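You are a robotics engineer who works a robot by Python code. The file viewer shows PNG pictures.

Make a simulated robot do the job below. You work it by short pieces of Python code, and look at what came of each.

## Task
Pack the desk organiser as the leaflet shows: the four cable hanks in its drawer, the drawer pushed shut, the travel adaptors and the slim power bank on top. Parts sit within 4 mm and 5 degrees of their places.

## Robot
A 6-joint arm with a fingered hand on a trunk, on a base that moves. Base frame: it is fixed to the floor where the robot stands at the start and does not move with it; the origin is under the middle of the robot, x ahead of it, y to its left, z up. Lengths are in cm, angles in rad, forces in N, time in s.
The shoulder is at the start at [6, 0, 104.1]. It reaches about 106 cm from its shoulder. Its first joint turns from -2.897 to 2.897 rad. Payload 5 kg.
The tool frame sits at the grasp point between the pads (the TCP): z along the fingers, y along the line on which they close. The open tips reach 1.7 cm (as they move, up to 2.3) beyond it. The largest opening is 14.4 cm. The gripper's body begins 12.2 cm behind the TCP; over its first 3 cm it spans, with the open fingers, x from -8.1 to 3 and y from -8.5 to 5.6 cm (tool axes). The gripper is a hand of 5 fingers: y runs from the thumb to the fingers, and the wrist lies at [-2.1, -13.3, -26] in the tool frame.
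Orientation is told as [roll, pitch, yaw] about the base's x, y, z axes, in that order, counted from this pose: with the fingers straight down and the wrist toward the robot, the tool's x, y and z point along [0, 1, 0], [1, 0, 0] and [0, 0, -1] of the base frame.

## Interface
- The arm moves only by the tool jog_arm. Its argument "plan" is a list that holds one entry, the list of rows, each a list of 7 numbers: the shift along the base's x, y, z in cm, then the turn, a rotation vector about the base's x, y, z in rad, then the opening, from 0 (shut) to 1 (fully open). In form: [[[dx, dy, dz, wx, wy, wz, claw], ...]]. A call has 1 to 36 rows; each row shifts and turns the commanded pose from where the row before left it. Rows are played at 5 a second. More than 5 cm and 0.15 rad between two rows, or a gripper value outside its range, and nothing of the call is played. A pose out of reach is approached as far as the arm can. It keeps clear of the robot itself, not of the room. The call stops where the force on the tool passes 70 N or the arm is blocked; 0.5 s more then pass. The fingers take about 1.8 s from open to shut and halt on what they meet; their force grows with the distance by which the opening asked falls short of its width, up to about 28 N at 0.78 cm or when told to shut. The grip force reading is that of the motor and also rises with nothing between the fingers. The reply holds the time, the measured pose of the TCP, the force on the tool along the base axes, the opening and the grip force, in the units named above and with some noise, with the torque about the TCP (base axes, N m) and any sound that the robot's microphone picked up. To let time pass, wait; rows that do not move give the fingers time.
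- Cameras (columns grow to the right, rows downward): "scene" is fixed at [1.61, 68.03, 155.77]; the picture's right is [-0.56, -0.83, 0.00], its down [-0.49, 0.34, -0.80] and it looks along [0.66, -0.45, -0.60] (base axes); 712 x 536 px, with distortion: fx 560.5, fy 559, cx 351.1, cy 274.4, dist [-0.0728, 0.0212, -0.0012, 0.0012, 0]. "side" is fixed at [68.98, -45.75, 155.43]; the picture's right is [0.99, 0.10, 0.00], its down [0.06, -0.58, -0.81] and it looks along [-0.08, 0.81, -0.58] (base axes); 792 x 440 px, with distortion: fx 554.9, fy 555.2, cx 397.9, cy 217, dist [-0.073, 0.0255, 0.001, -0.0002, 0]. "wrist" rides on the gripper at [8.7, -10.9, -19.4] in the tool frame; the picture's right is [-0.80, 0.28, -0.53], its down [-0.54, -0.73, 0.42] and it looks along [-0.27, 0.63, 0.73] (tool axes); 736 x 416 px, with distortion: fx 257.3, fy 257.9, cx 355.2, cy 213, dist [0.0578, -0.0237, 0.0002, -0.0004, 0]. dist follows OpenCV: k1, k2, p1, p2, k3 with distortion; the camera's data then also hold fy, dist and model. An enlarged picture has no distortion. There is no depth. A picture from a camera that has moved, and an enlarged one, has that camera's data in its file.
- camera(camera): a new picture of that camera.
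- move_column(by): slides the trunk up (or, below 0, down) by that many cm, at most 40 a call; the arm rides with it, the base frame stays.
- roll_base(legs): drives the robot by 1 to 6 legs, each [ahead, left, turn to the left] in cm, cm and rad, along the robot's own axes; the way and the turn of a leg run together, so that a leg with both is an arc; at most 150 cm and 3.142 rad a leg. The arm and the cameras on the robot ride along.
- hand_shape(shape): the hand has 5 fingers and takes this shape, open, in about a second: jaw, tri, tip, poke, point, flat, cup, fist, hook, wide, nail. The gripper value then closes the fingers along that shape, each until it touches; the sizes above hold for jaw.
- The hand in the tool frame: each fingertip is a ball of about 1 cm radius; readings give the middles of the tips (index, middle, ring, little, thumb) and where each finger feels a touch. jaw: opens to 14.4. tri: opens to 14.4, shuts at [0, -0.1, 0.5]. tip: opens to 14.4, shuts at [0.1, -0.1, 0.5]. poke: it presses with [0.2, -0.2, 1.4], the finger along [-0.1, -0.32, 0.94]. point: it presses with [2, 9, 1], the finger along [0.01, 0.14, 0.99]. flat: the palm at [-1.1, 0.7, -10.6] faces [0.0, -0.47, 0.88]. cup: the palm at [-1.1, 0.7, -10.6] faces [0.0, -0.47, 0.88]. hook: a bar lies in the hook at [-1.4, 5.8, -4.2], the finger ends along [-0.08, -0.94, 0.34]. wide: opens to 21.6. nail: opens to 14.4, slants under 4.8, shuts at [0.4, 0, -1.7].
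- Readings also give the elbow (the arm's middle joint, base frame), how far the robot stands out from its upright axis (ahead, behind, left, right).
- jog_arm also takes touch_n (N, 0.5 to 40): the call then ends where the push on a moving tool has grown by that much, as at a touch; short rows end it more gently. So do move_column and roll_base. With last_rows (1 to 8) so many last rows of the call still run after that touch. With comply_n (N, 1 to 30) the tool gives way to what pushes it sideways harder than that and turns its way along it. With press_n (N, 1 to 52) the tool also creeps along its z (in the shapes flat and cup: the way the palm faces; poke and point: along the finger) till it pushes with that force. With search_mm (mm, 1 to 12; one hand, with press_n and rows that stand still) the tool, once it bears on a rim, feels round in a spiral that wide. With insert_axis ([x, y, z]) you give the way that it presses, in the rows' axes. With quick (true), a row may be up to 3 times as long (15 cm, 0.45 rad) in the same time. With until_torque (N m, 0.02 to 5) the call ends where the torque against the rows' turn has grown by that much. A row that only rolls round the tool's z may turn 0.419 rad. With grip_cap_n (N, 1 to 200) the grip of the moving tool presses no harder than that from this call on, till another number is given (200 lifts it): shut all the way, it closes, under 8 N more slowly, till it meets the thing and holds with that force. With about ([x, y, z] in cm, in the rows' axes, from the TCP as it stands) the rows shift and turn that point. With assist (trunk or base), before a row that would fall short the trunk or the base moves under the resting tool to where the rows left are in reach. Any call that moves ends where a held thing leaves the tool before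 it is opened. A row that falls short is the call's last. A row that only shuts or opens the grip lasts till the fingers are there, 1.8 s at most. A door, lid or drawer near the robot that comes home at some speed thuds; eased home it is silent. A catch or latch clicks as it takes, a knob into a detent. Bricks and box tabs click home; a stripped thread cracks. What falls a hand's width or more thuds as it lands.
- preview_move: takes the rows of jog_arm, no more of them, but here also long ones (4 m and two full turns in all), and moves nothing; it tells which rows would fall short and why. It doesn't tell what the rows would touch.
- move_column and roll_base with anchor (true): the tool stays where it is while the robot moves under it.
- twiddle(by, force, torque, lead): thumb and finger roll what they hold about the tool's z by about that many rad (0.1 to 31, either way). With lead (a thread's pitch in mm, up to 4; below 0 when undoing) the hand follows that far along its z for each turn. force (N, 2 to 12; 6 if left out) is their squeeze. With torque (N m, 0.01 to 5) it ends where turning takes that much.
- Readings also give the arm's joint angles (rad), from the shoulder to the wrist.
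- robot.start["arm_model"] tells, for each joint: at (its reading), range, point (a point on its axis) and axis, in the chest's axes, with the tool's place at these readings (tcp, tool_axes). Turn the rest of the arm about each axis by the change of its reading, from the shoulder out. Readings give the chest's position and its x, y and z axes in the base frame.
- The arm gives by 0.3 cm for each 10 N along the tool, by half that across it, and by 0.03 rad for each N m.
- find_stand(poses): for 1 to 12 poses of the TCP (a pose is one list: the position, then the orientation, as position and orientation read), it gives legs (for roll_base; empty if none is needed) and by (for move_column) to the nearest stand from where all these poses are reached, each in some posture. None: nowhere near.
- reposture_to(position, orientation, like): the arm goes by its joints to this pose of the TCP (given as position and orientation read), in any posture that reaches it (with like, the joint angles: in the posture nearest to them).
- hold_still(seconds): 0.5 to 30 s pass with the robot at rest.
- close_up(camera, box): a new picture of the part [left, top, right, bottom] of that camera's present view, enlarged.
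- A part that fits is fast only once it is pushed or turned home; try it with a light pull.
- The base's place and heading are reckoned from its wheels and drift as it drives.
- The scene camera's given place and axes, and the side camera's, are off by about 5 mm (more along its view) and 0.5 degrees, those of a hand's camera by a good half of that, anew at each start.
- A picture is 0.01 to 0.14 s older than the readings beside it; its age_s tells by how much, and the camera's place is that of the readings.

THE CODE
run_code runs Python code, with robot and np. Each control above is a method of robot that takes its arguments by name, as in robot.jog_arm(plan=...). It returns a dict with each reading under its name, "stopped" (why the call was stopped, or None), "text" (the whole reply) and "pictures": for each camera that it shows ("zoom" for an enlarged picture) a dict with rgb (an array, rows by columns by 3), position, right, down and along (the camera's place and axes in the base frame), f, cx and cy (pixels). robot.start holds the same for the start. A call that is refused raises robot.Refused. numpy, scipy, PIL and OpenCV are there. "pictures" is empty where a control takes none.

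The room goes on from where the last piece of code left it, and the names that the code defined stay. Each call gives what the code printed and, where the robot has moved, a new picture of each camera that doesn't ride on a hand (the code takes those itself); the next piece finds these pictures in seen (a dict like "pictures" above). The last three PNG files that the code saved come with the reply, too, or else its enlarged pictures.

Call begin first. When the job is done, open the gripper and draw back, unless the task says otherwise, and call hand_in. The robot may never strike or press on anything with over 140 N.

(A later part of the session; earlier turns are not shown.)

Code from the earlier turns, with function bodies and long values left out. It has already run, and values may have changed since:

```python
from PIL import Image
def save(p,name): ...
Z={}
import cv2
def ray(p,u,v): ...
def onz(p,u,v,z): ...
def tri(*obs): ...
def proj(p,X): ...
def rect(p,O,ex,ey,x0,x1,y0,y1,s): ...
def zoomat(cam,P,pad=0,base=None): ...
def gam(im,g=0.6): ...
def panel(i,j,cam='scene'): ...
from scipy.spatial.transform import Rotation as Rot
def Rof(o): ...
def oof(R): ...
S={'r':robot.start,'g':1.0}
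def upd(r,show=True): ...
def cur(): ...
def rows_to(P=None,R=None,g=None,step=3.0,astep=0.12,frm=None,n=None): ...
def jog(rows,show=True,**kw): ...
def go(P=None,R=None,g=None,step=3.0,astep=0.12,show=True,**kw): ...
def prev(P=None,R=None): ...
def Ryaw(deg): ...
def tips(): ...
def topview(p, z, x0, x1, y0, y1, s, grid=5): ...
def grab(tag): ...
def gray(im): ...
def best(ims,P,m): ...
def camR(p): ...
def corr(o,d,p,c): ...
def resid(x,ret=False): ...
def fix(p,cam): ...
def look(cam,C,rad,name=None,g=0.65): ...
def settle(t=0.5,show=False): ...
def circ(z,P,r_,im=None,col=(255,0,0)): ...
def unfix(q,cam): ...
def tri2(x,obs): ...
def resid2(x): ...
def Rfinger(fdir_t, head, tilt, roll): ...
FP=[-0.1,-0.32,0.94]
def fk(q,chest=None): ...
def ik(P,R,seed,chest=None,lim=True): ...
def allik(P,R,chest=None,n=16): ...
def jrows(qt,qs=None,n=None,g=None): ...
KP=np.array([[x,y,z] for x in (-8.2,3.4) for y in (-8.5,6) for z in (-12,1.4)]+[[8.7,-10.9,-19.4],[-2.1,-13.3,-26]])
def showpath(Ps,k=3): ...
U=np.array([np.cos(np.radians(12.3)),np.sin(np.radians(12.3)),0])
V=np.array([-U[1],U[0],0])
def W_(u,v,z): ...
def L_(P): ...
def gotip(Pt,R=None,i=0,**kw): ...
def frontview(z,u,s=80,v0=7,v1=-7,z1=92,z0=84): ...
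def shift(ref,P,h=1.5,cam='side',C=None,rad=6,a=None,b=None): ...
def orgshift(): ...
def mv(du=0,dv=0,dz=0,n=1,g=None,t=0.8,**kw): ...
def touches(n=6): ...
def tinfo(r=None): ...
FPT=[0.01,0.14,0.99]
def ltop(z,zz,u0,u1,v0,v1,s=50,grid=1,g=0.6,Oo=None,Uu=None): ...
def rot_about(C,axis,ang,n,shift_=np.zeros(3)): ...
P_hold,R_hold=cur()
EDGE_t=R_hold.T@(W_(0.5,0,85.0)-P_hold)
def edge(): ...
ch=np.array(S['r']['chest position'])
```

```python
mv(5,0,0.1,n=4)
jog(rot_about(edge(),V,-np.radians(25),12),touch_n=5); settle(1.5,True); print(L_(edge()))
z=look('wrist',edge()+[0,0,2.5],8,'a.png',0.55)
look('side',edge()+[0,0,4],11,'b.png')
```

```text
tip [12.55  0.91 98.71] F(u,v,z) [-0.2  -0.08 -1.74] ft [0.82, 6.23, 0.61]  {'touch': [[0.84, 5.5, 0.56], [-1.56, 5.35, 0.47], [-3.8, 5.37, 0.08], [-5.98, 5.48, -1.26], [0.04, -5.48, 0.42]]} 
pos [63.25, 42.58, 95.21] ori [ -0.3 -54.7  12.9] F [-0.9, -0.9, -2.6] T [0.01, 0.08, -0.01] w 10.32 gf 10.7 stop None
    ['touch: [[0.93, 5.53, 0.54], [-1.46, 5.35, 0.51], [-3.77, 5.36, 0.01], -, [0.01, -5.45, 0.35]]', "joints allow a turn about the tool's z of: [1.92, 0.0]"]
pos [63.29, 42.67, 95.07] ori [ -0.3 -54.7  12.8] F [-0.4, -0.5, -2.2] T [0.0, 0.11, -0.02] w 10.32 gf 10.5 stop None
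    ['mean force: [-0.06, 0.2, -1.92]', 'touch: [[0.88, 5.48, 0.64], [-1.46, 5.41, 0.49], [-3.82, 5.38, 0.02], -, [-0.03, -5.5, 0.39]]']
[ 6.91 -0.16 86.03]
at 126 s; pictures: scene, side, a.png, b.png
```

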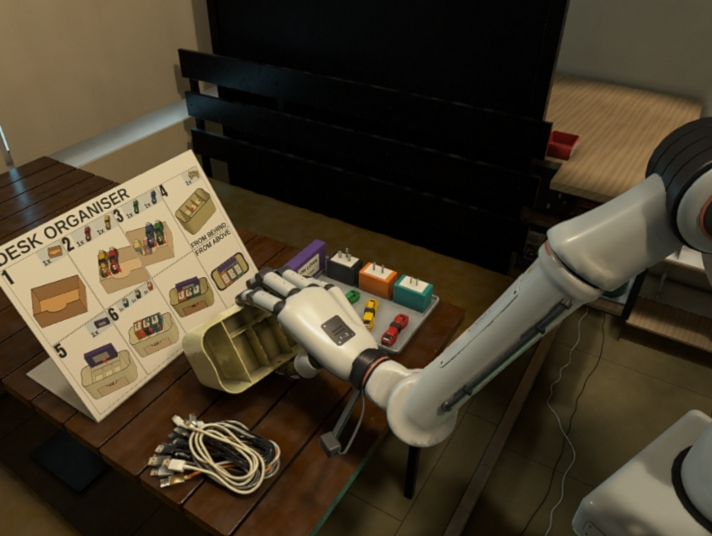

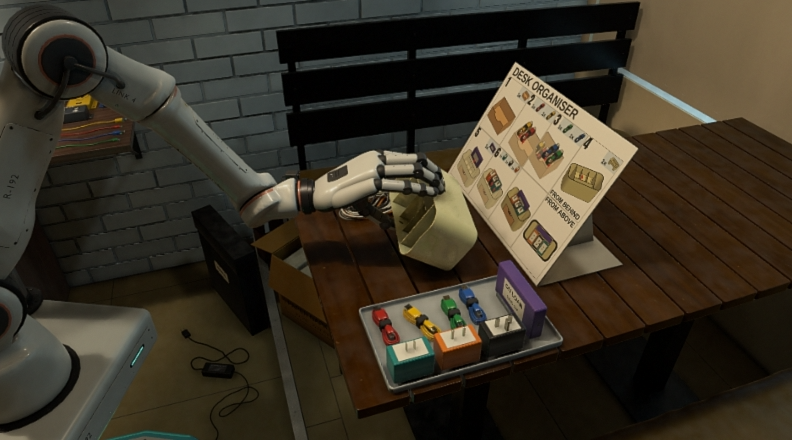

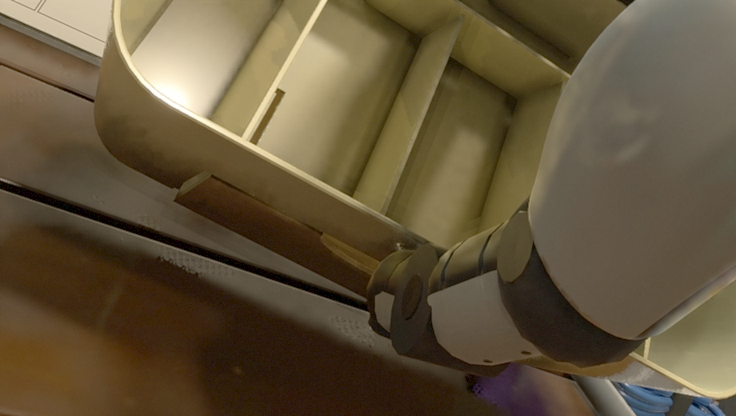

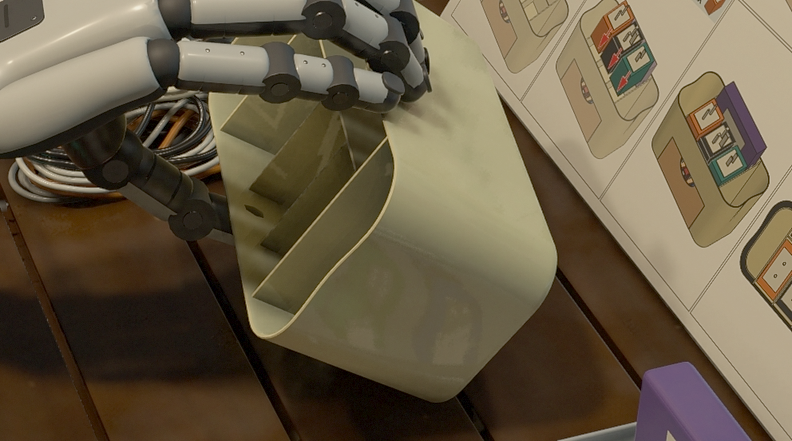

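```python
p,R=cur(); w=Rot.from_matrix(R_hold@R.T).as_rotvec(); ang=np.linalg.norm(w)
jog(rot_about(edge(),w/ang,ang,24),touch_n=5); settle(0.6,True); print(L_(edge()))
go(P_hold+[0,0,1.0],R_hold,step=1); settle(0.6,True); print(L_(edge()))
for k in range(6):
    r=mv(0,0,-0.3,n=2)
    if r['mean force'][2]>-0.5: break
print(L_(edge()))
jog([[0,0,0,0,0,0,1.0]]*3); settle(show=True)
go(cur()[0]+[0,0,10],step=2); settle()
look('scene',W_(0.5,0,89),8,'a.png')
```

```text
pos [72.23, 44.71, 94.79] ori [-0.2  0.6 12.1] F [-0.6, -0.1, -0.5] T [-0.02, 0.01, -0.01] w 10.32 gf 10.5 stop None
    ['touch: [[0.89, 5.55, 0.6], [-1.47, 5.47, 0.56], [-3.78, 5.45, -0.03], -, [0.04, -5.39, 0.44]]', "joints allow a turn about the tool's z of: [0.873, -1.222]"]
pos [72.3, 44.6, 94.83] ori [-0.1  0.5 12.1] F [-0.1, -0.4, -2.5] T [0.01, 0.04, 0.0] w 10.32 gf 9.9 stop None
    ['mean force: [-0.41, -0.24, -1.68]', 'touch: [[0.86, 5.48, 0.61], [-1.48, 5.52, 0.59], [-3.83, 5.37, 0.05], -, [0.03, -5.32, 0.37]]']
[ 6.9  -0.17 86.22]
pos [66.11, 43.41, 94.56] ori [ 0.   0.2 12.5] F [0.5, -0.1, -1.4] T [-0.02, 0.03, -0.04] w 10.33 gf 10.1 stop None
    ['touch: [[0.86, 5.49, 0.61], [-1.41, 5.52, 0.53], [-3.77, 5.44, -0.05], -, [0.02, -5.33, 0.4]]', "joints allow a turn about the tool's z of: [1.222, -1.745]"]
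pos [66.07, 43.37, 94.57] ori [ 0.1  0.4 12.6] F [-0.3, 0.2, -1.3] T [0.0, 0.01, -0.03] w 10.33 gf 10.1 stop None
    ['mean force: [-0.26, 0.0, -1.6]', 'touch: [[0.92, 5.52, 0.54], [-1.5, 5.47, 0.43], [-3.83, 5.43, 0.05], -, [0.04, -5.33, 0.42]]']
[ 0.57 -0.06 85.94]
tip [11.86  1.25 93.55] F(u,v,z) [-0.13 -0.43 -1.89] ft [0.89, 6.33, 0.61]  {'touch': [[0.88, 5.5, 0.56], [-1.64, 5.47, 0.6], [-3.84, 5.43, 0.01], None, [-0.06, -5.48, 0.44]]} 
tip [11.95  1.2  93.25] F(u,v,z) [ 0.28 -0.25 -0.71] ft [0.87, 6.35, 0.61]  {'touch': [[0.8, 5.44, 0.58], [-1.51, 5.48, 0.6], [-3.89, 5.54, -0.04], [-5.97, 5.47, -1.25], [0.04, -5.34, 0.4]]} 
tip [11.9   1.21 93.06] F(u,v,z) [-0.28  0.21 -0.21] ft [0.87, 6.35, 0.61]  {'touch': [[0.8, 5.42, 0.5], [-1.51, 5.44, 0.59], [-3.93, 5.56, 0.02], [-6.0, 5.5, -1.35], [-0.01, -5.41, 0.28]]} 
[ 0.58 -0.12 85.08]
pos [65.92, 43.3, 93.67] ori [ 0.1  0.4 12.5] F [0.7, -0.1, -0.5] T [0.0, 0.02, 0.02] w 14.07 gf 0.1 stop None
    ['mean force: [0.21, 0.17, 0.38]', "joints allow a turn about the tool's z of: [1.222, -1.745]"]
pos [65.92, 43.3, 93.66] ori [ 0.1  0.4 12.5] F [-1.0, 0.1, -0.3] T [0.01, -0.03, 0.0] w 14.07 gf 0.1 stop None
    ['mean force: [0.23, 0.13, -0.05]']
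pos [66.03, 43.72, 103.5] ori [ 0.2  0.3 12.5] F [-0.8, 1.3, -0.4] T [-0.05, -0.02, -0.01] w 14.06 gf 0.0 stop None
    ["joints allow a turn about the tool's z of: [1.047, -1.571]"]
at 143 s; pictures: scene, side, a.png
```

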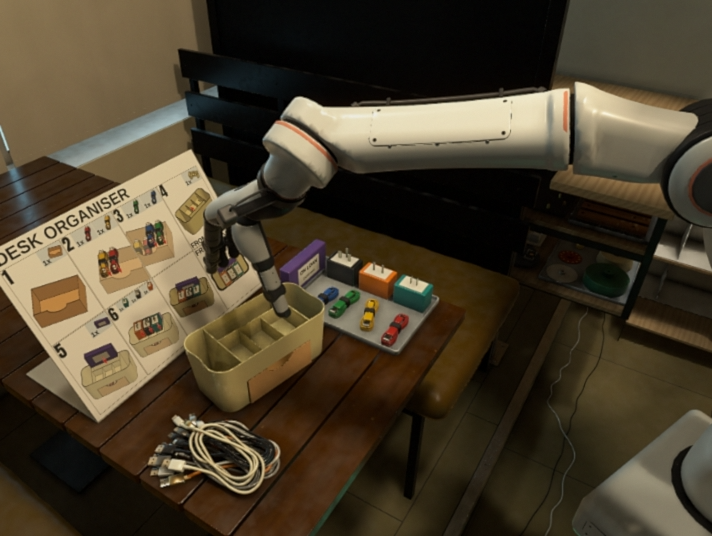

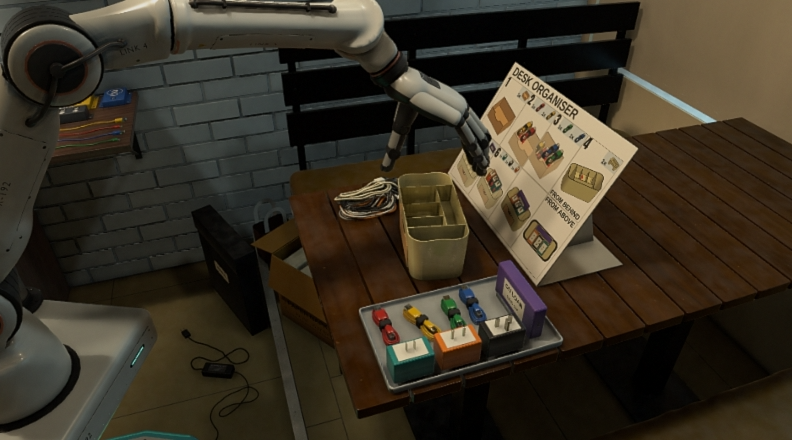

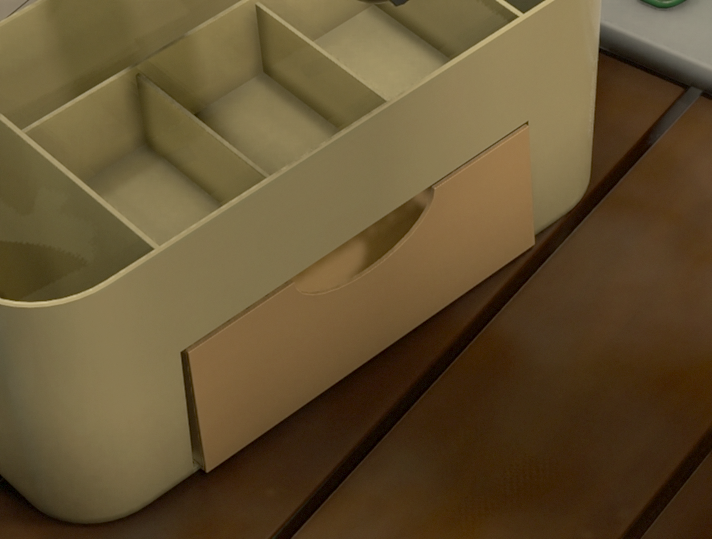

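```python
go(W_(-12,0,108),Ryaw(12.3)); settle()
upd(robot.hand_shape(shape='point')); jog([[0,0,0,0,0,0,S['g']]]*2); settle(); print(S['r']['fingertips'])
Rh=Rfinger(FPT,12.3,60,180); print(np.degrees(oof(Rh)))
ft=np.array(S['r']['fingertips'][0]); P=W_(-0.6,0,89.8)-Rh@ft
print('cam',L_(P+Rh@[8.7,-10.9,-19.4]),'thumb',L_(P+Rh@np.array(S['r']['fingertips'][4]))); prev(P,Rh)
gotip(W_(-4,0,96),Rh); gotip(W_(-2.5,0,90.5),Rh,step=1.5,touch_n=3)
for cam in ('scene','side','wrist'):
    z=look(cam,W_(-1,0,90),4); Image.fromarray(circ(z,tips()[0],0.95)).save(cam+'.png')
```

```text
pos [49.0, 39.08, 108.31] ori [-0.1 -0.1 12. ] F [0.0, 0.6, -0.8] T [0.02, 0.03, 0.03] w 14.06 gf 0.1 stop None
    ["joints allow a turn about the tool's z of: [1.571, -2.443]"]
pos [49.01, 39.11, 108.34] ori [-0.1  0.1 11.9] F [-1.2, -0.6, 0.1] T [0.0, -0.05, 0.0] w 0.01 gf 0.0 stop None
pos [49.03, 39.13, 108.27] ori [ 0.1  0.1 11.9] F [-0.5, 0.3, 0.7] T [-0.01, 0.03, -0.04] w 0.01 gf 0.0 stop None
    ['mean force: [0.5, 0.07, -0.09]', "joints allow a turn about the tool's z of: [1.571, -2.443]"]
[[1.98, 8.92, -0.04], [-1.41, -1.04, -8.16], [-3.47, -1.39, -8.98], [-5.31, -1.39, -9.46], [2.58, 4.28, -3.81]]
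[ -0.57872557 -21.95134351  12.3       ]
cam [-26.19   6.92 100.28] thumb [-6.31  0.64 91.56]
every row is in reach
fingertips at the last pose, as now bent (base frame): [[60.1, 41.7, 89.7], [48.8, 35.8, 93.6], [48.7, 33.6, 94.2], [48.8, 31.8, 94.7], [54.4, 41.1, 91.5]]
pos [49.23, 37.13, 92.46] ori [ -0.5 -22.   12.3] F [0.1, -0.2, 0.2] T [0.01, 0.02, 0.0] w 0.01 gf 0.1 stop None
    ["joints allow a turn about the tool's z of: [2.967, -0.524]"]
tip [-3.96 -0.22 95.84] [1.98, 8.92, -0.04]
pos [50.6, 37.75, 87.23] ori [ -0.5 -22.   12.3] F [-0.6, 0.6, 0.0] T [-0.01, 0.01, 0.04] w 0.01 gf 0.0 stop None
    ["joints allow a turn about the tool's z of: [2.967, -0.524]"]
tip [-2.49  0.08 90.6 ] [1.98, 8.92, -0.04]
at 154 s; pictures: scene, side, scene.png, side.png, wrist.png
```

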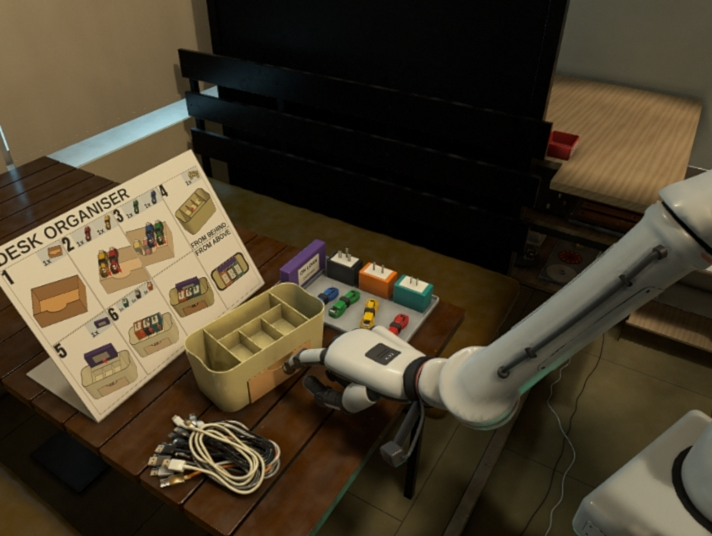

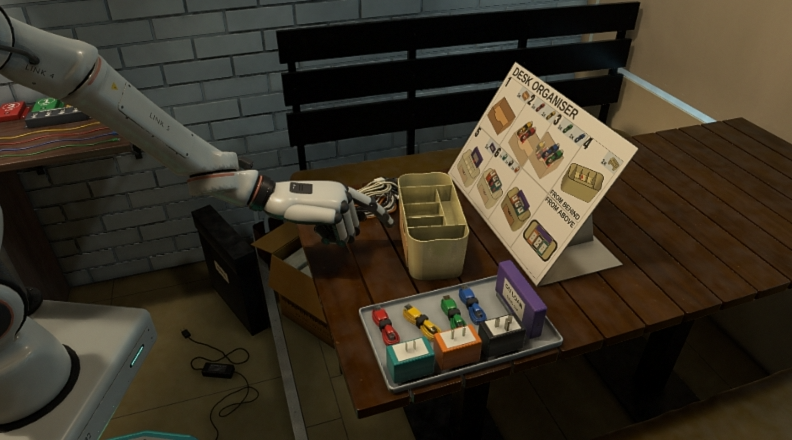

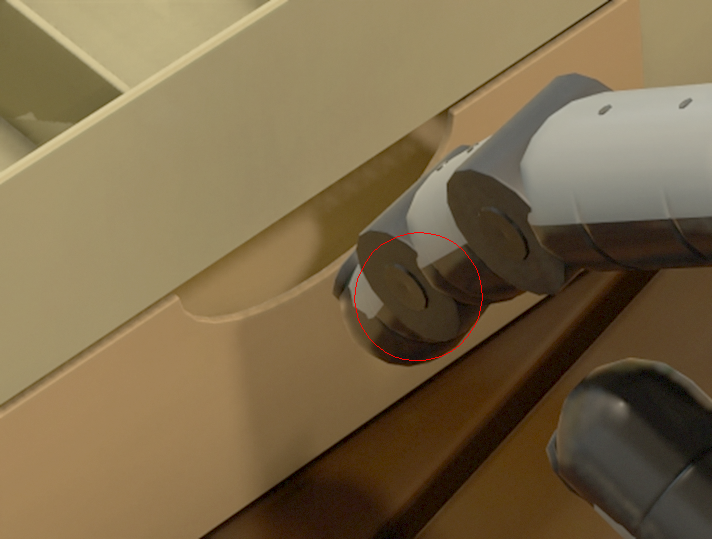

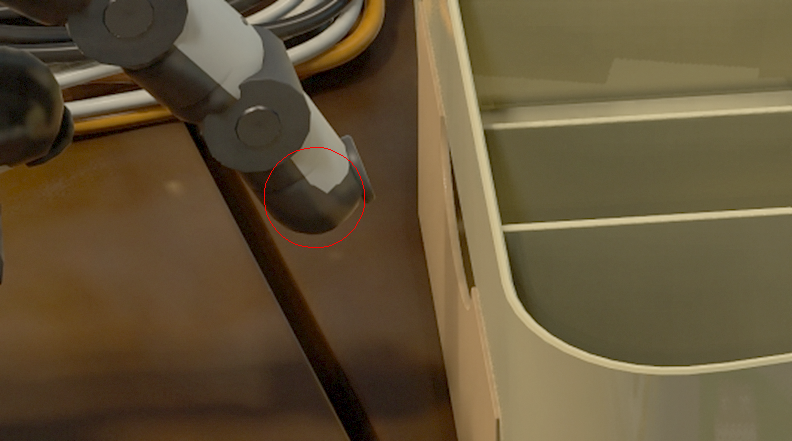

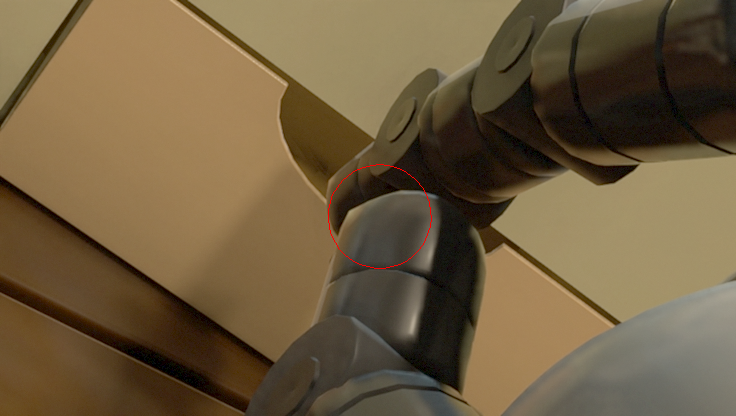

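```python
def nail(C,R,beta,c=1.0,rho=0.65,f=FPT):
    f=np.array(f)/np.linalg.norm(f); n=np.array([0,1.,0]); n-=f*(n@f); n/=np.linalg.norm(n); l=np.cross(f,n)
    b=np.radians(beta); N=np.cos(b)*f+np.sin(b)*n; Tt=np.sin(b)*f-np.cos(b)*n
    return np.array([C+R@(c*N+rho*(np.cos(t)*Tt+np.sin(t)*l)) for t in np.linspace(0,6.283,24)])
def ovl(z,C,R,off):
    uv=proj(z,C)[0]; o,d_=ray(z,*(uv+off)); C2=o+d_*np.linalg.norm(C-o)
    im=circ(z,C2,0.95)
    for b,col in ((45,(0,255,0)),(60,(0,255,255)),(75,(255,0,255))):
        cv2.polylines(im,[proj(z,nail(C2,R,b,1.05)).round().astype(np.int32)],True,col,1)
    return im
z=look('side',tips()[0],2.0); print(z['f'])
Image.fromarray(ovl(z,tips()[0],cur()[1],np.array([-2,-28]))).save('a.png')
(pp,RR),ftn=Z['nail_pose']
Image.fromarray(ovl(Z['nail_s'],pp+RR@ftn,RR,np.array([-23,2]))).save('b.png')
```

```text
8350.6
at 154 s; pictures: a.png, b.png
```

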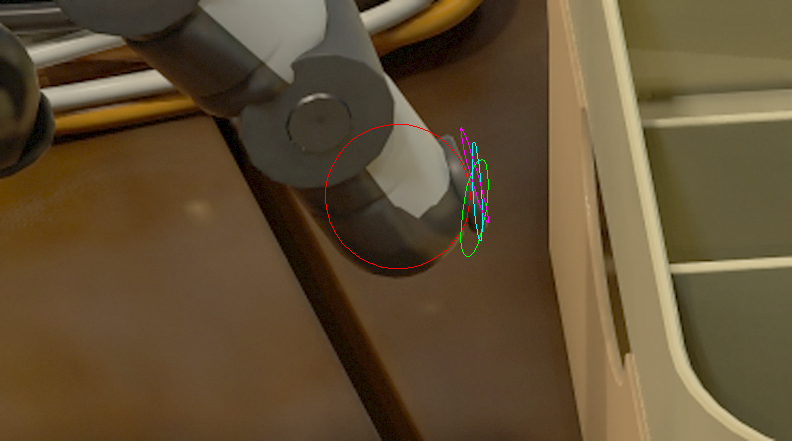

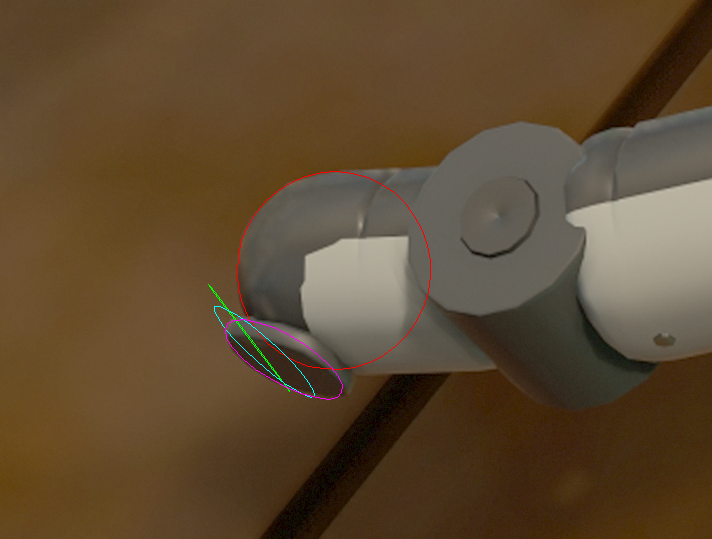

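```python
mv(-4,0,0,n=2); mv(-4,-3,14,n=5)
upd(robot.hand_shape(shape='poke')); settle()
for e_l,ro in ((25,100),(25,90),(30,100)):
    R=Rfinger(FP,12.3,e_l,ro); P=W_(-0.4,0,89.8)-R@np.array([0.3,0.1,0.45])
    print(e_l,ro,'cam',L_(P+R@[8.7,-10.9,-19.4]),'thumb',L_(P+R@[3.3,-4,-6]),L_(P+R@[3.3,-7.8,-12]))
    for q in allik(P,R,None,10):
        q2,e_=ik(P-9*U,R,q); print(q.round(2),'|',q2.round(2),round(e_,2))
print(S['r']['joint angles'])
```

```text
tip [-6.49  0.08 90.51] F(u,v,z) [0.08 0.14 0.07] ft [1.98, 8.92, -0.04]   
tip [-10.67  -2.74 104.51] F(u,v,z) [-0.29  0.21  0.2 ] ft [1.98, 8.92, -0.04]   
pos [43.18, 33.2, 101.2] ori [ -0.8 -21.8  12.5] F [0.4, -1.0, -0.2] T [0.01, 0.01, 0.05] w 0.01 gf 0.0 stop None
25 100 cam [-18.76 -15.69  88.3 ] thumb [-6.39 -5.55 88.93] [-10.55 -11.09  90.51]
[-0.38  0.51  0.    2.1   1.81  1.24  2.2 ] | [-0.43  0.36  0.    2.38  1.88  1.31  2.05] 0.0
[-0.38  0.51  0.    2.1  -0.64 -1.24 -0.26] | [-0.43  0.36  0.    2.38 -0.52 -1.31 -0.36] 0.0
25 90 cam [-17.55 -17.03  90.9 ] thumb [-5.96 -6.04 89.85] [ -9.71 -11.55  92.3 ]
[-0.39  0.46  0.    2.06  1.68  1.07  2.33] | [-0.43  0.29  0.    2.33  1.79  1.1   2.18] 0.0
[-0.39  0.46  0.    2.06 -0.88 -1.07 -0.24] | [-0.43  0.29  0.    2.33 -0.76 -1.1  -0.36] 0.0
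30 100 cam [-18.82 -15.69  89.91] thumb [-6.44 -5.55 89.46] [-10.45 -11.09  91.39]
[-0.38  0.49  0.    2.08  1.77  1.17  2.36] | [-0.42  0.33  0.    2.35  1.85  1.23  2.21] 0.0
[-0.38  0.49  0.    2.08 -0.73 -1.17 -0.14] | [-0.42  0.33  0.    2.35 -0.61 -1.23 -0.25] 0.0
[-1.026, -0.274, 0.0, 2.41, -1.588, 0.805, 1.604]
at 161 s; pictures: scene, side
```

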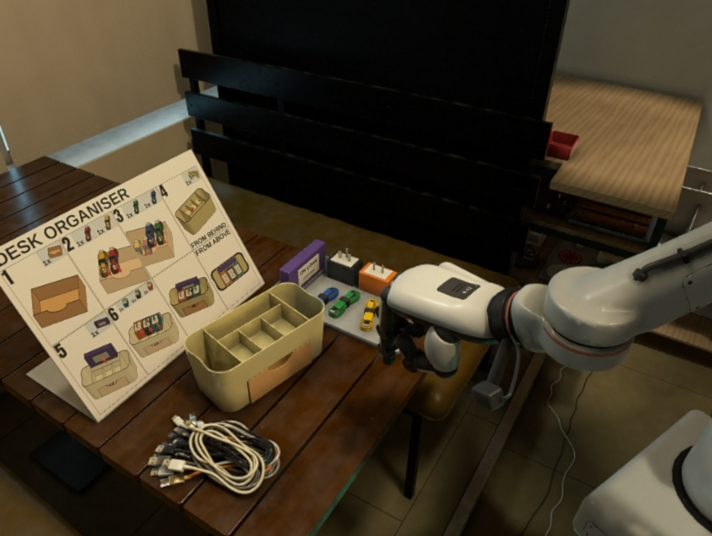

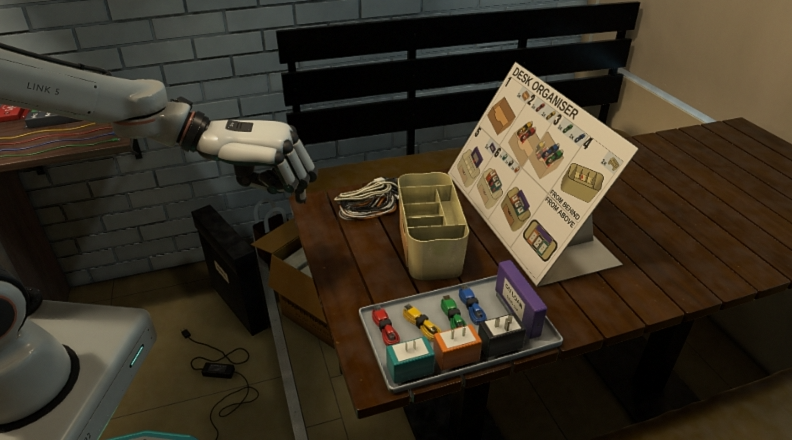

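```python
Rp=Rfinger(FP,12.3,30,95)
qt,e_=ik(W_(-8,0,104),Rp,[-0.38,0.49,0,2.08,1.77,1.17,2.36]); print(qt.round(2),e_)
go(cur()[0]+[0,0,5]); settle()
rows,Ps=jrows(qt); print(len(rows)); showpath(Ps,5)
ok=min((p+KP@R.T)[:,2].min() for p,R in Ps)>92
if ok:
    jog(rows); settle(); print(S['r']['joint angles'])
    gotip(W_(-4,0,93),Rp,step=2,touch_n=4); gotip(W_(-2.0,0,89.9),Rp,step=1,touch_n=3)
    for cam in ('side','wrist'):
        z=look(cam,W_(-1,0,90),4); Image.fromarray(circ(z,tips()[0],0.95)).save(cam+'.png')
    Image.fromarray(frontview(look('wrist',W_(0,0,89),6),0.0)).save('a.png')
```

```text
[-0.42  0.03  0.    2.22  1.55  0.96  2.79] 6.901228311959954e-14
pos [43.36, 32.81, 106.17] ori [ -0.7 -21.8  12.5] F [-0.2, 0.1, 0.3] T [-0.01, -0.02, -0.04] w 0.01 gf 0.1 stop None
    ["joints allow a turn about the tool's z of: [3.142, -0.349]"]
39
[ 43.  33. 106.] minz 102.0 maxx 51.0 cam [ 24.  38. 120.]
[ 41.  32. 101.] minz 97.0 maxx 48.0 cam [ 30.  37. 122.]
[39. 33. 98.] minz 91.0 maxx 46.0 cam [ 36.  35. 121.]
[38. 35. 96.] minz 89.0 maxx 43.0 cam [ 41.  30. 119.]
[38. 37. 96.] minz 90.0 maxx 44.0 cam [ 44.  25. 115.]
[39. 39. 97.] minz 90.0 maxx 47.0 cam [ 44.  20. 111.]
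[43. 41. 99.] minz 93.0 maxx 51.0 cam [ 42.  18. 107.]
[ 48.  41. 102.] minz 97.0 maxx 57.0 cam [ 40.  19. 105.]
[ 53.  40. 104.] minz 99.0 maxx 62.0 cam [ 39.  21. 105.]
at 163 s; pictures: scene, side
```

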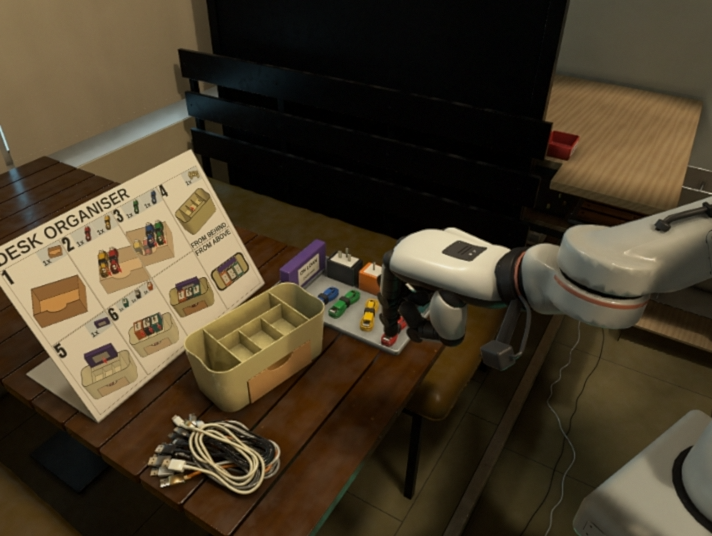

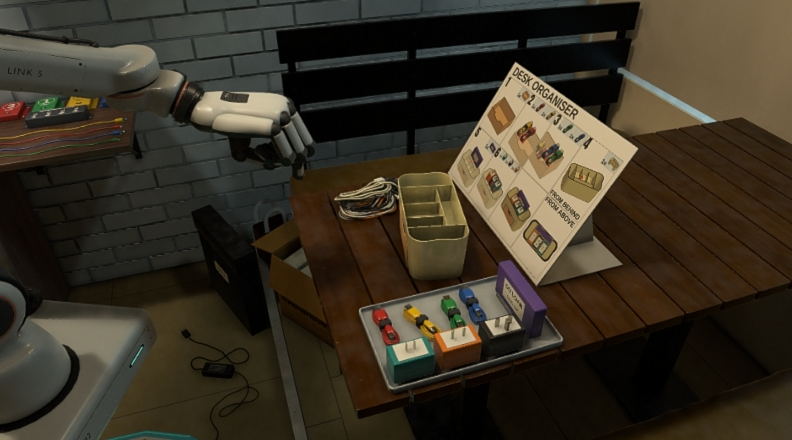

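```python
go(cur()[0]+[3,0,7]); settle()
qt,e_=ik(W_(-8,0,109),Rp,[-0.38,0.49,0,2.08,1.77,1.17,2.36]); print(qt.round(2),e_)
rows,Ps=jrows(qt); print(len(rows)); showpath(Ps,5)
ok=min((p+KP@R.T)[:,2].min() for p,R in Ps)>92
if ok:
    jog(rows); settle(); print(S['r']['joint angles'])
    gotip(W_(-4,0,93),Rp,step=2,touch_n=4); gotip(W_(-2.0,0,89.9),Rp,step=1,touch_n=3)
    for cam in ('side','wrist'):
        z=look(cam,W_(-1,0,90),4); Image.fromarray(circ(z,tips()[0],0.95)).save(cam+'.png')
    Image.fromarray(frontview(look('wrist',W_(0,0,89),6),0.0)).save('a.png')
```

```text
pos [46.19, 33.05, 113.3] ori [ -0.9 -21.7  12.5] F [-0.6, -0.4, 0.3] T [0.01, 0.01, 0.01] w 0.01 gf 0.1 stop None
    ["joints allow a turn about the tool's z of: [3.316, -0.349]"]
[-0.42 -0.05  0.    2.16  1.44  0.94  2.98] 6.884486847423451e-14
40
[ 46.  33. 113.] minz 109.0 maxx 54.0 cam [ 27.  38. 127.]
[ 44.  34. 109.] minz 104.0 maxx 51.0 cam [ 32.  38. 129.]
[ 42.  36. 106.] minz 99.0 maxx 49.0 cam [ 38.  35. 129.]
[ 42.  38. 105.] minz 96.0 maxx 47.0 cam [ 43.  31. 127.]
[ 42.  39. 104.] minz 98.0 maxx 46.0 cam [ 46.  25. 123.]
[ 44.  40. 105.] minz 98.0 maxx 51.0 cam [ 47.  21. 118.]
[ 46.  41. 106.] minz 99.0 maxx 54.0 cam [ 44.  18. 113.]
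[ 49.  41. 107.] minz 102.0 maxx 57.0 cam [ 41.  19. 110.]
[ 53.  40. 109.] minz 104.0 maxx 62.0 cam [ 39.  21. 110.]
[ 53.  40. 109.] minz 104.0 maxx 62.0 cam [ 39.  21. 110.]
pos [53.03, 40.41, 108.89] ori [-56.  -13.7 116.3] F [0.0, 0.0, -0.1] T [0.01, 0.01, 0.03] w 0.01 gf 0.0 stop None
    ["joints allow a turn about the tool's z of: [1.047, -0.349]"]
[-0.421, -0.042, 0.0, 2.157, 1.438, 0.934, 2.979]
pos [57.03, 40.86, 93.17] ori [-56.6 -13.6 116.5] F [0.6, -0.5, -0.7] T [0.0, -0.01, -0.03] w 0.01 gf 0.0 stop None
    ["joints allow a turn about the tool's z of: [1.396, -1.571]"]
tip [-3.74 -0.01 92.77] [0.33, 0.07, 0.36]
pos [58.41, 41.13, 90.45] ori [-56.6 -13.6 116.5] F [0.0, -0.3, -0.4] T [0.02, -0.02, 0.0] w 0.01 gf 0.1 stop None
    ["joints allow a turn about the tool's z of: [1.396, -1.571]"]
tip [-2.34 -0.04 90.  ] [0.33, 0.07, 0.36]
at 185 s; pictures: scene, side, side.png, wrist.png, a.png
```

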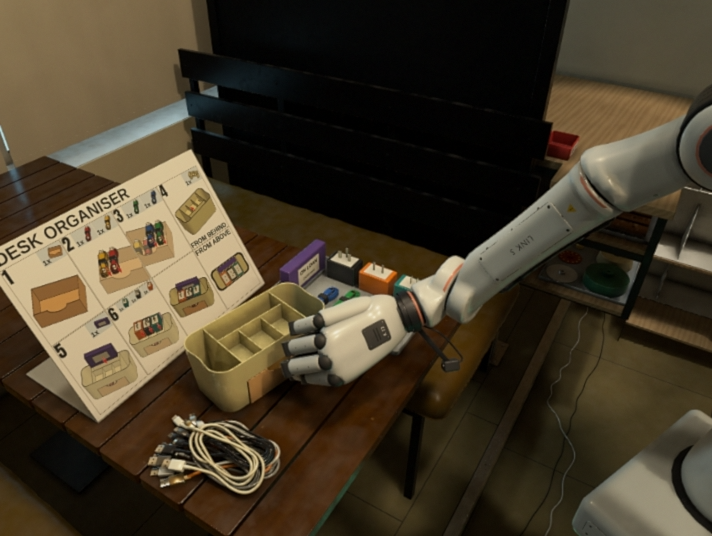

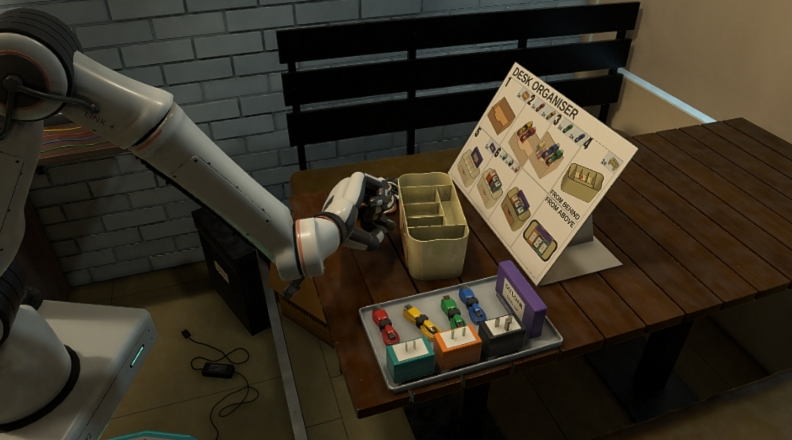

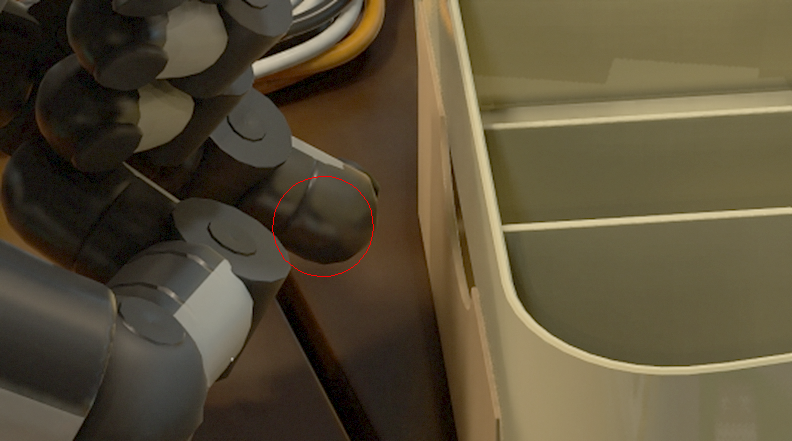

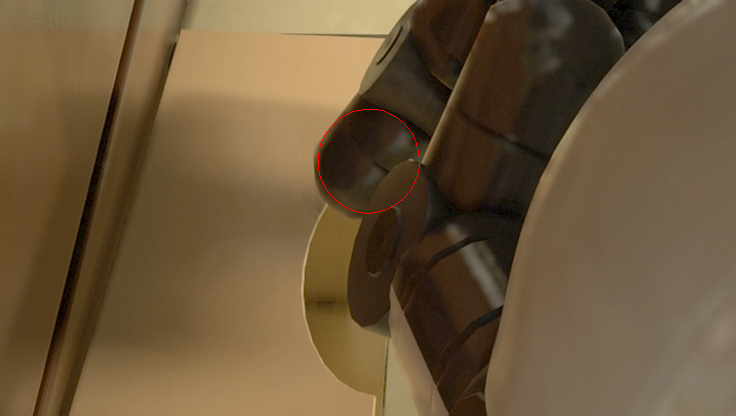

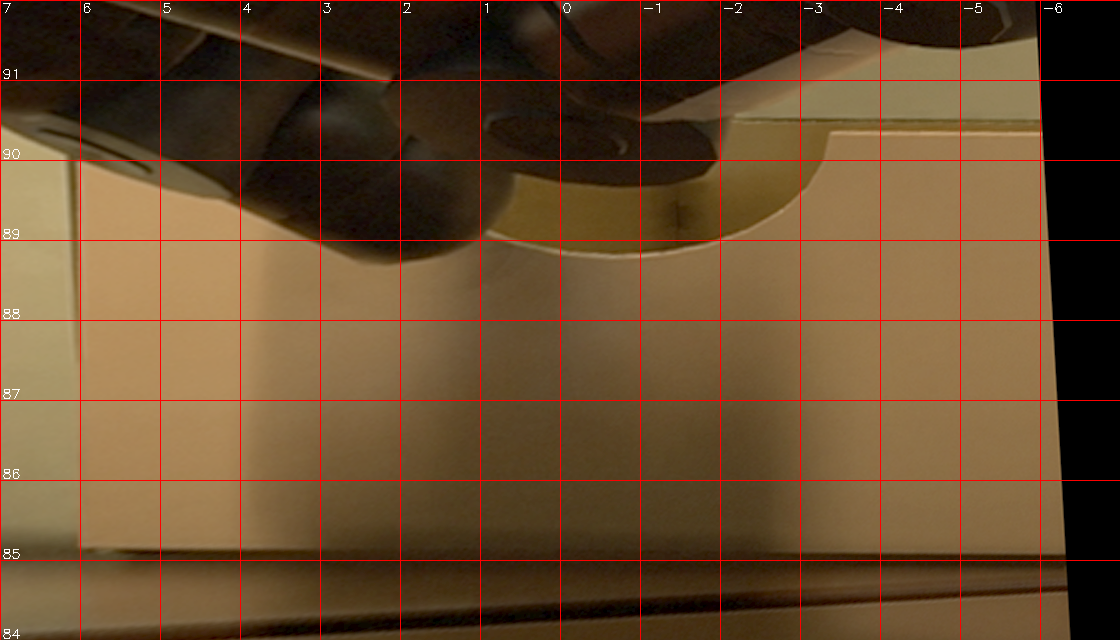

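```python
REF=look('side',W_(5,-6,95),6)
ORGP=[np.array([72.44,37.38,94.97])+0.55*U-0.3*V,np.array([61.99,35.18,94.93])+0.55*U-0.3*V]
REFD=look('scene',W_(0,6,88),4)
def drshift(): return shift(REFD,[W_(0,6.3,90.4),W_(0,6.3,85.3)],0.7,'scene',W_(0,6,88),4,a=U,b=V)
Image.fromarray(np.hstack([ltop(REFD,90.5,-3,3,3,9,80),ltop(REFD,85.25,-3,3,3,9,80)])).save('a.png')
mv(1.0,-0.45,0,n=3)
for k in range(10):
    r=mv(0.15,0,0); o=orgshift(); print(tinfo(),o,drshift())
    if tinfo() or o[0][0]>0.03: break
z=look('wrist',W_(-1,0,90),3); Image.fromarray(circ(z,tips()[0],0.95)).save('b.png')
look('side',W_(-1,0,90),3,'c.png')
```

```text
tip [-1.31 -0.44 90.09] F(u,v,z) [-0.12 -0.19  0.  ] ft [0.33, 0.07, 0.36]   
tip [-1.06 -0.49 90.13] F(u,v,z) [-0.01 -0.04 -0.17] ft [0.33, 0.07, 0.36]   
None [(0.0, 0.0, 1.0), (0.0, 0.0, 0.96)] [(0.0, 0.0, 1.0), (0.0, 0.0, 1.0)]
tip [-0.91 -0.58 90.1 ] F(u,v,z) [ 0.17 -0.29  0.17] ft [0.33, 0.07, 0.36]   
None [(0.0, 0.0, 1.0), (0.0, 0.0, 0.96)] [(0.0, 0.0, 1.0), (0.0, 0.0, 1.0)]
tip [-0.79 -0.65 90.13] F(u,v,z) [-0.12  0.17 -0.14] ft [0.33, 0.07, 0.36]   
None [(0.0, 0.0, 1.0), (0.0, 0.0, 0.95)] [(0.0, 0.0, 1.0), (0.0, 0.0, 1.0)]
tip [-0.61 -0.56 90.08] F(u,v,z) [-0.1   0.07  0.29] ft [0.33, 0.07, 0.36]   
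None [(0.05, 0.05, 0.99), (0.05, 0.12, 0.94)] [(0.15, 0.12, 1.0), (0.15, 0.12, 1.0)]
at 192 s; pictures: scene, side, a.png, b.png, c.png
```

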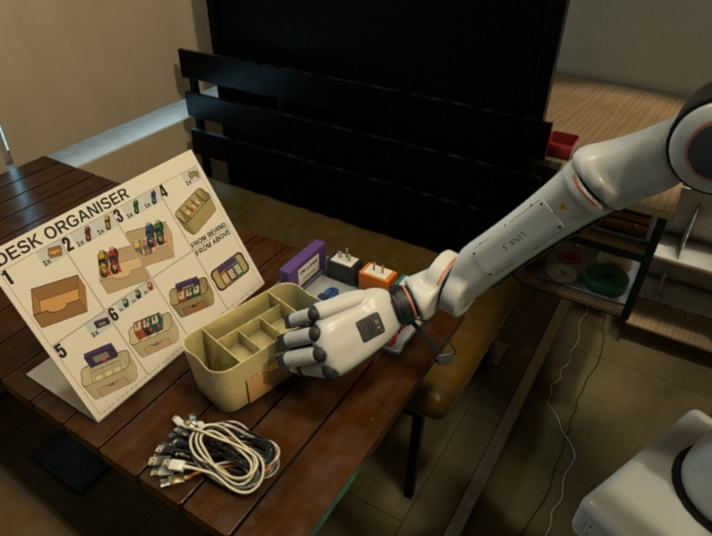

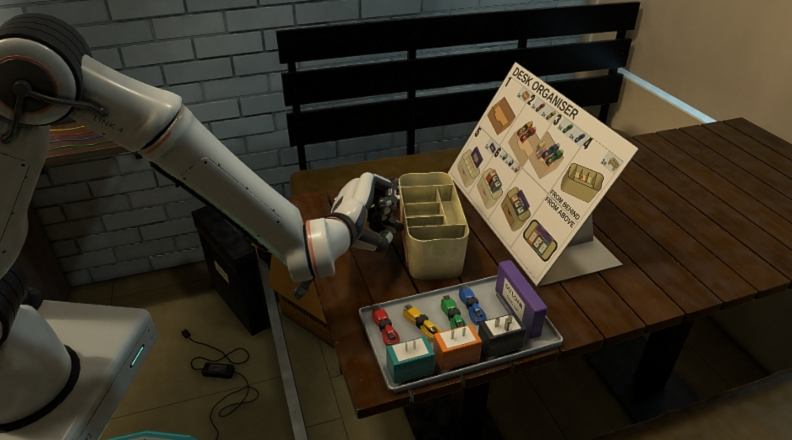

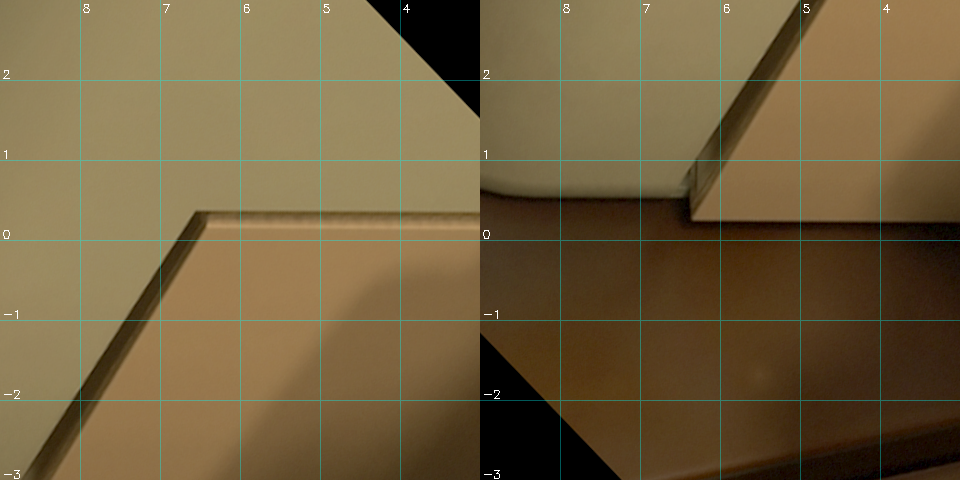

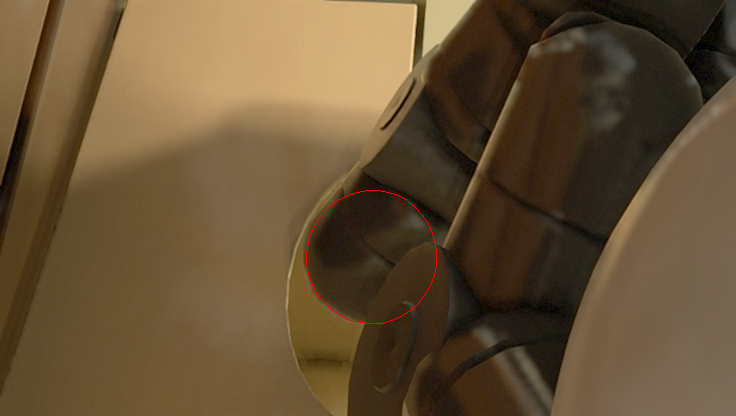

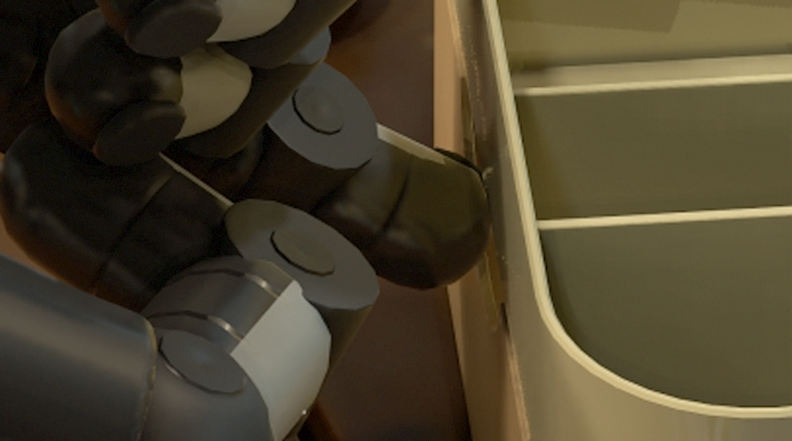

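```python
REFO=look('scene',W_(0,6,90),7)
def both():
    z=look('scene',W_(0,6,90),7); out=[]
    for Q,h in ((W_(0.2,6.5,95.0),0.9),(W_(0.25,5.9,85.25),0.5)):
        T_=gray(rect(REFO,Q,U,V,-h,h,-h,h,50)); m=1.5
        I=gray(rect(z,Q,U,V,-h-m,h+m,-h-m,h+m,50)); c=cv2.matchTemplate(I,T_,cv2.TM_CCOEFF_NORMED); _,mx,_,(i,j)=cv2.minMaxLoc(c)
        out.append((round(i/50-m,2),round(j/50-m,2),round(mx,2)))
    return out
r=mv(0.1,0,-0.25); print(tinfo(),both())
for k in range(3):
    r=mv(0.13,0,0); o=both(); print(tinfo(),o)
    if tinfo() or o[0][0]>0.03 or o[1][0]>0.03: break
z=look('wrist',W_(-1,0,90),3); Image.fromarray(circ(z,tips()[0],0.95)).save('b.png')
look('side',W_(-1,0,90),3,'c.png')
```

```text
tip [-0.38 -0.58 89.84] F(u,v,z) [-0.12 -0.02  0.16] ft [0.23, 0.09, 0.44]   
None [(0.0, 0.0, 1.0), (0.0, 0.0, 1.0)]
tip [-0.46 -0.49 89.86] F(u,v,z) [-0.16 -0.15  0.12] ft [0.23, 0.09, 0.44]   
None [(0.0, 0.0, 1.0), (0.0, 0.0, 1.0)]
tip [-0.55 -0.73 89.57] F(u,v,z) [-0.15 -0.07  0.3 ] ft [0.46, -0.1, 0.28]   
None [(0.0, 0.0, 1.0), (0.0, 0.0, 1.0)]
tip [-0.19 -0.3  89.76] F(u,v,z) [-0.16 -0.36 -0.25] ft [0.35, 0.37, 0.5]  {'touch': [[-0.66, 0.47, 0.51], None, None, None, None]} 
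('TOUCH rel', array([0.57, 0.04, 0.84]), 'abs', array([ 0.39, -0.25, 90.59])) [(0.28, 0.22, 0.99), (0.32, 0.2, 1.0)]
at 198 s; pictures: scene, side, b.png, c.png
```

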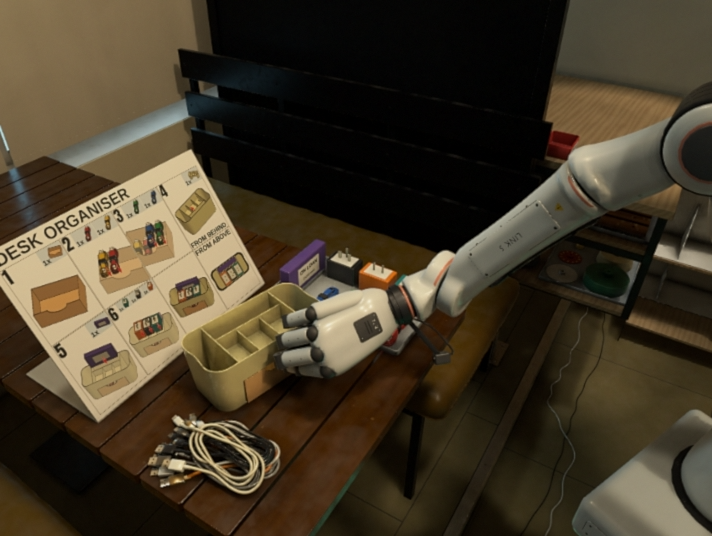

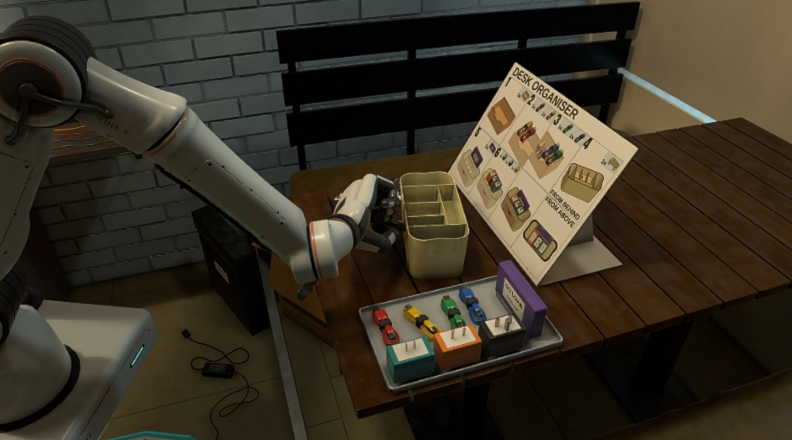

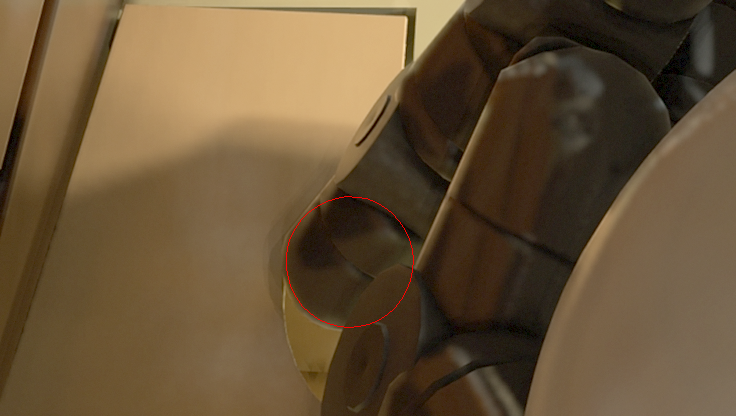

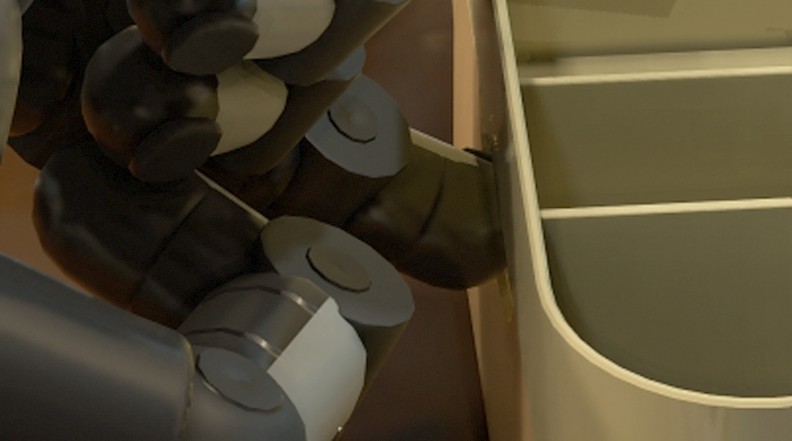

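```python
for k in range(4):
    r=mv(0,0,-0.25,t=0.6); o=both(); print(tinfo(),o)
    if r['mean force'][2]>6 or o[1][0]-o[0][0]>0.2: break
z=look('wrist',W_(-1,0,90),3); Image.fromarray(circ(z,tips()[0],0.95)).save('b.png')
look('side',W_(-1,0,90),3,'c.png')
```

```text
tip [-0.07 -0.64 89.58] F(u,v,z) [-0.61  0.09  0.36] ft [0.28, -0.03, 0.45]  {'touch': [[0.27, -0.38, 1.24], None, None, None, None]} 
('TOUCH rel', array([ 0.7 , -0.07, -0.5 ]), 'abs', array([ 0.64, -0.71, 89.09])) [(0.28, 0.24, 0.99), (0.44, 0.22, 0.99)]
tip [-0.28 -0.63 89.2 ] F(u,v,z) [-0.15 -0.49 -0.04] ft [0.45, -0.05, 0.44]   
None [(0.28, 0.24, 0.99), (0.62, -0.62, 0.99)]
at 200 s; pictures: scene, side, b.png, c.png
```

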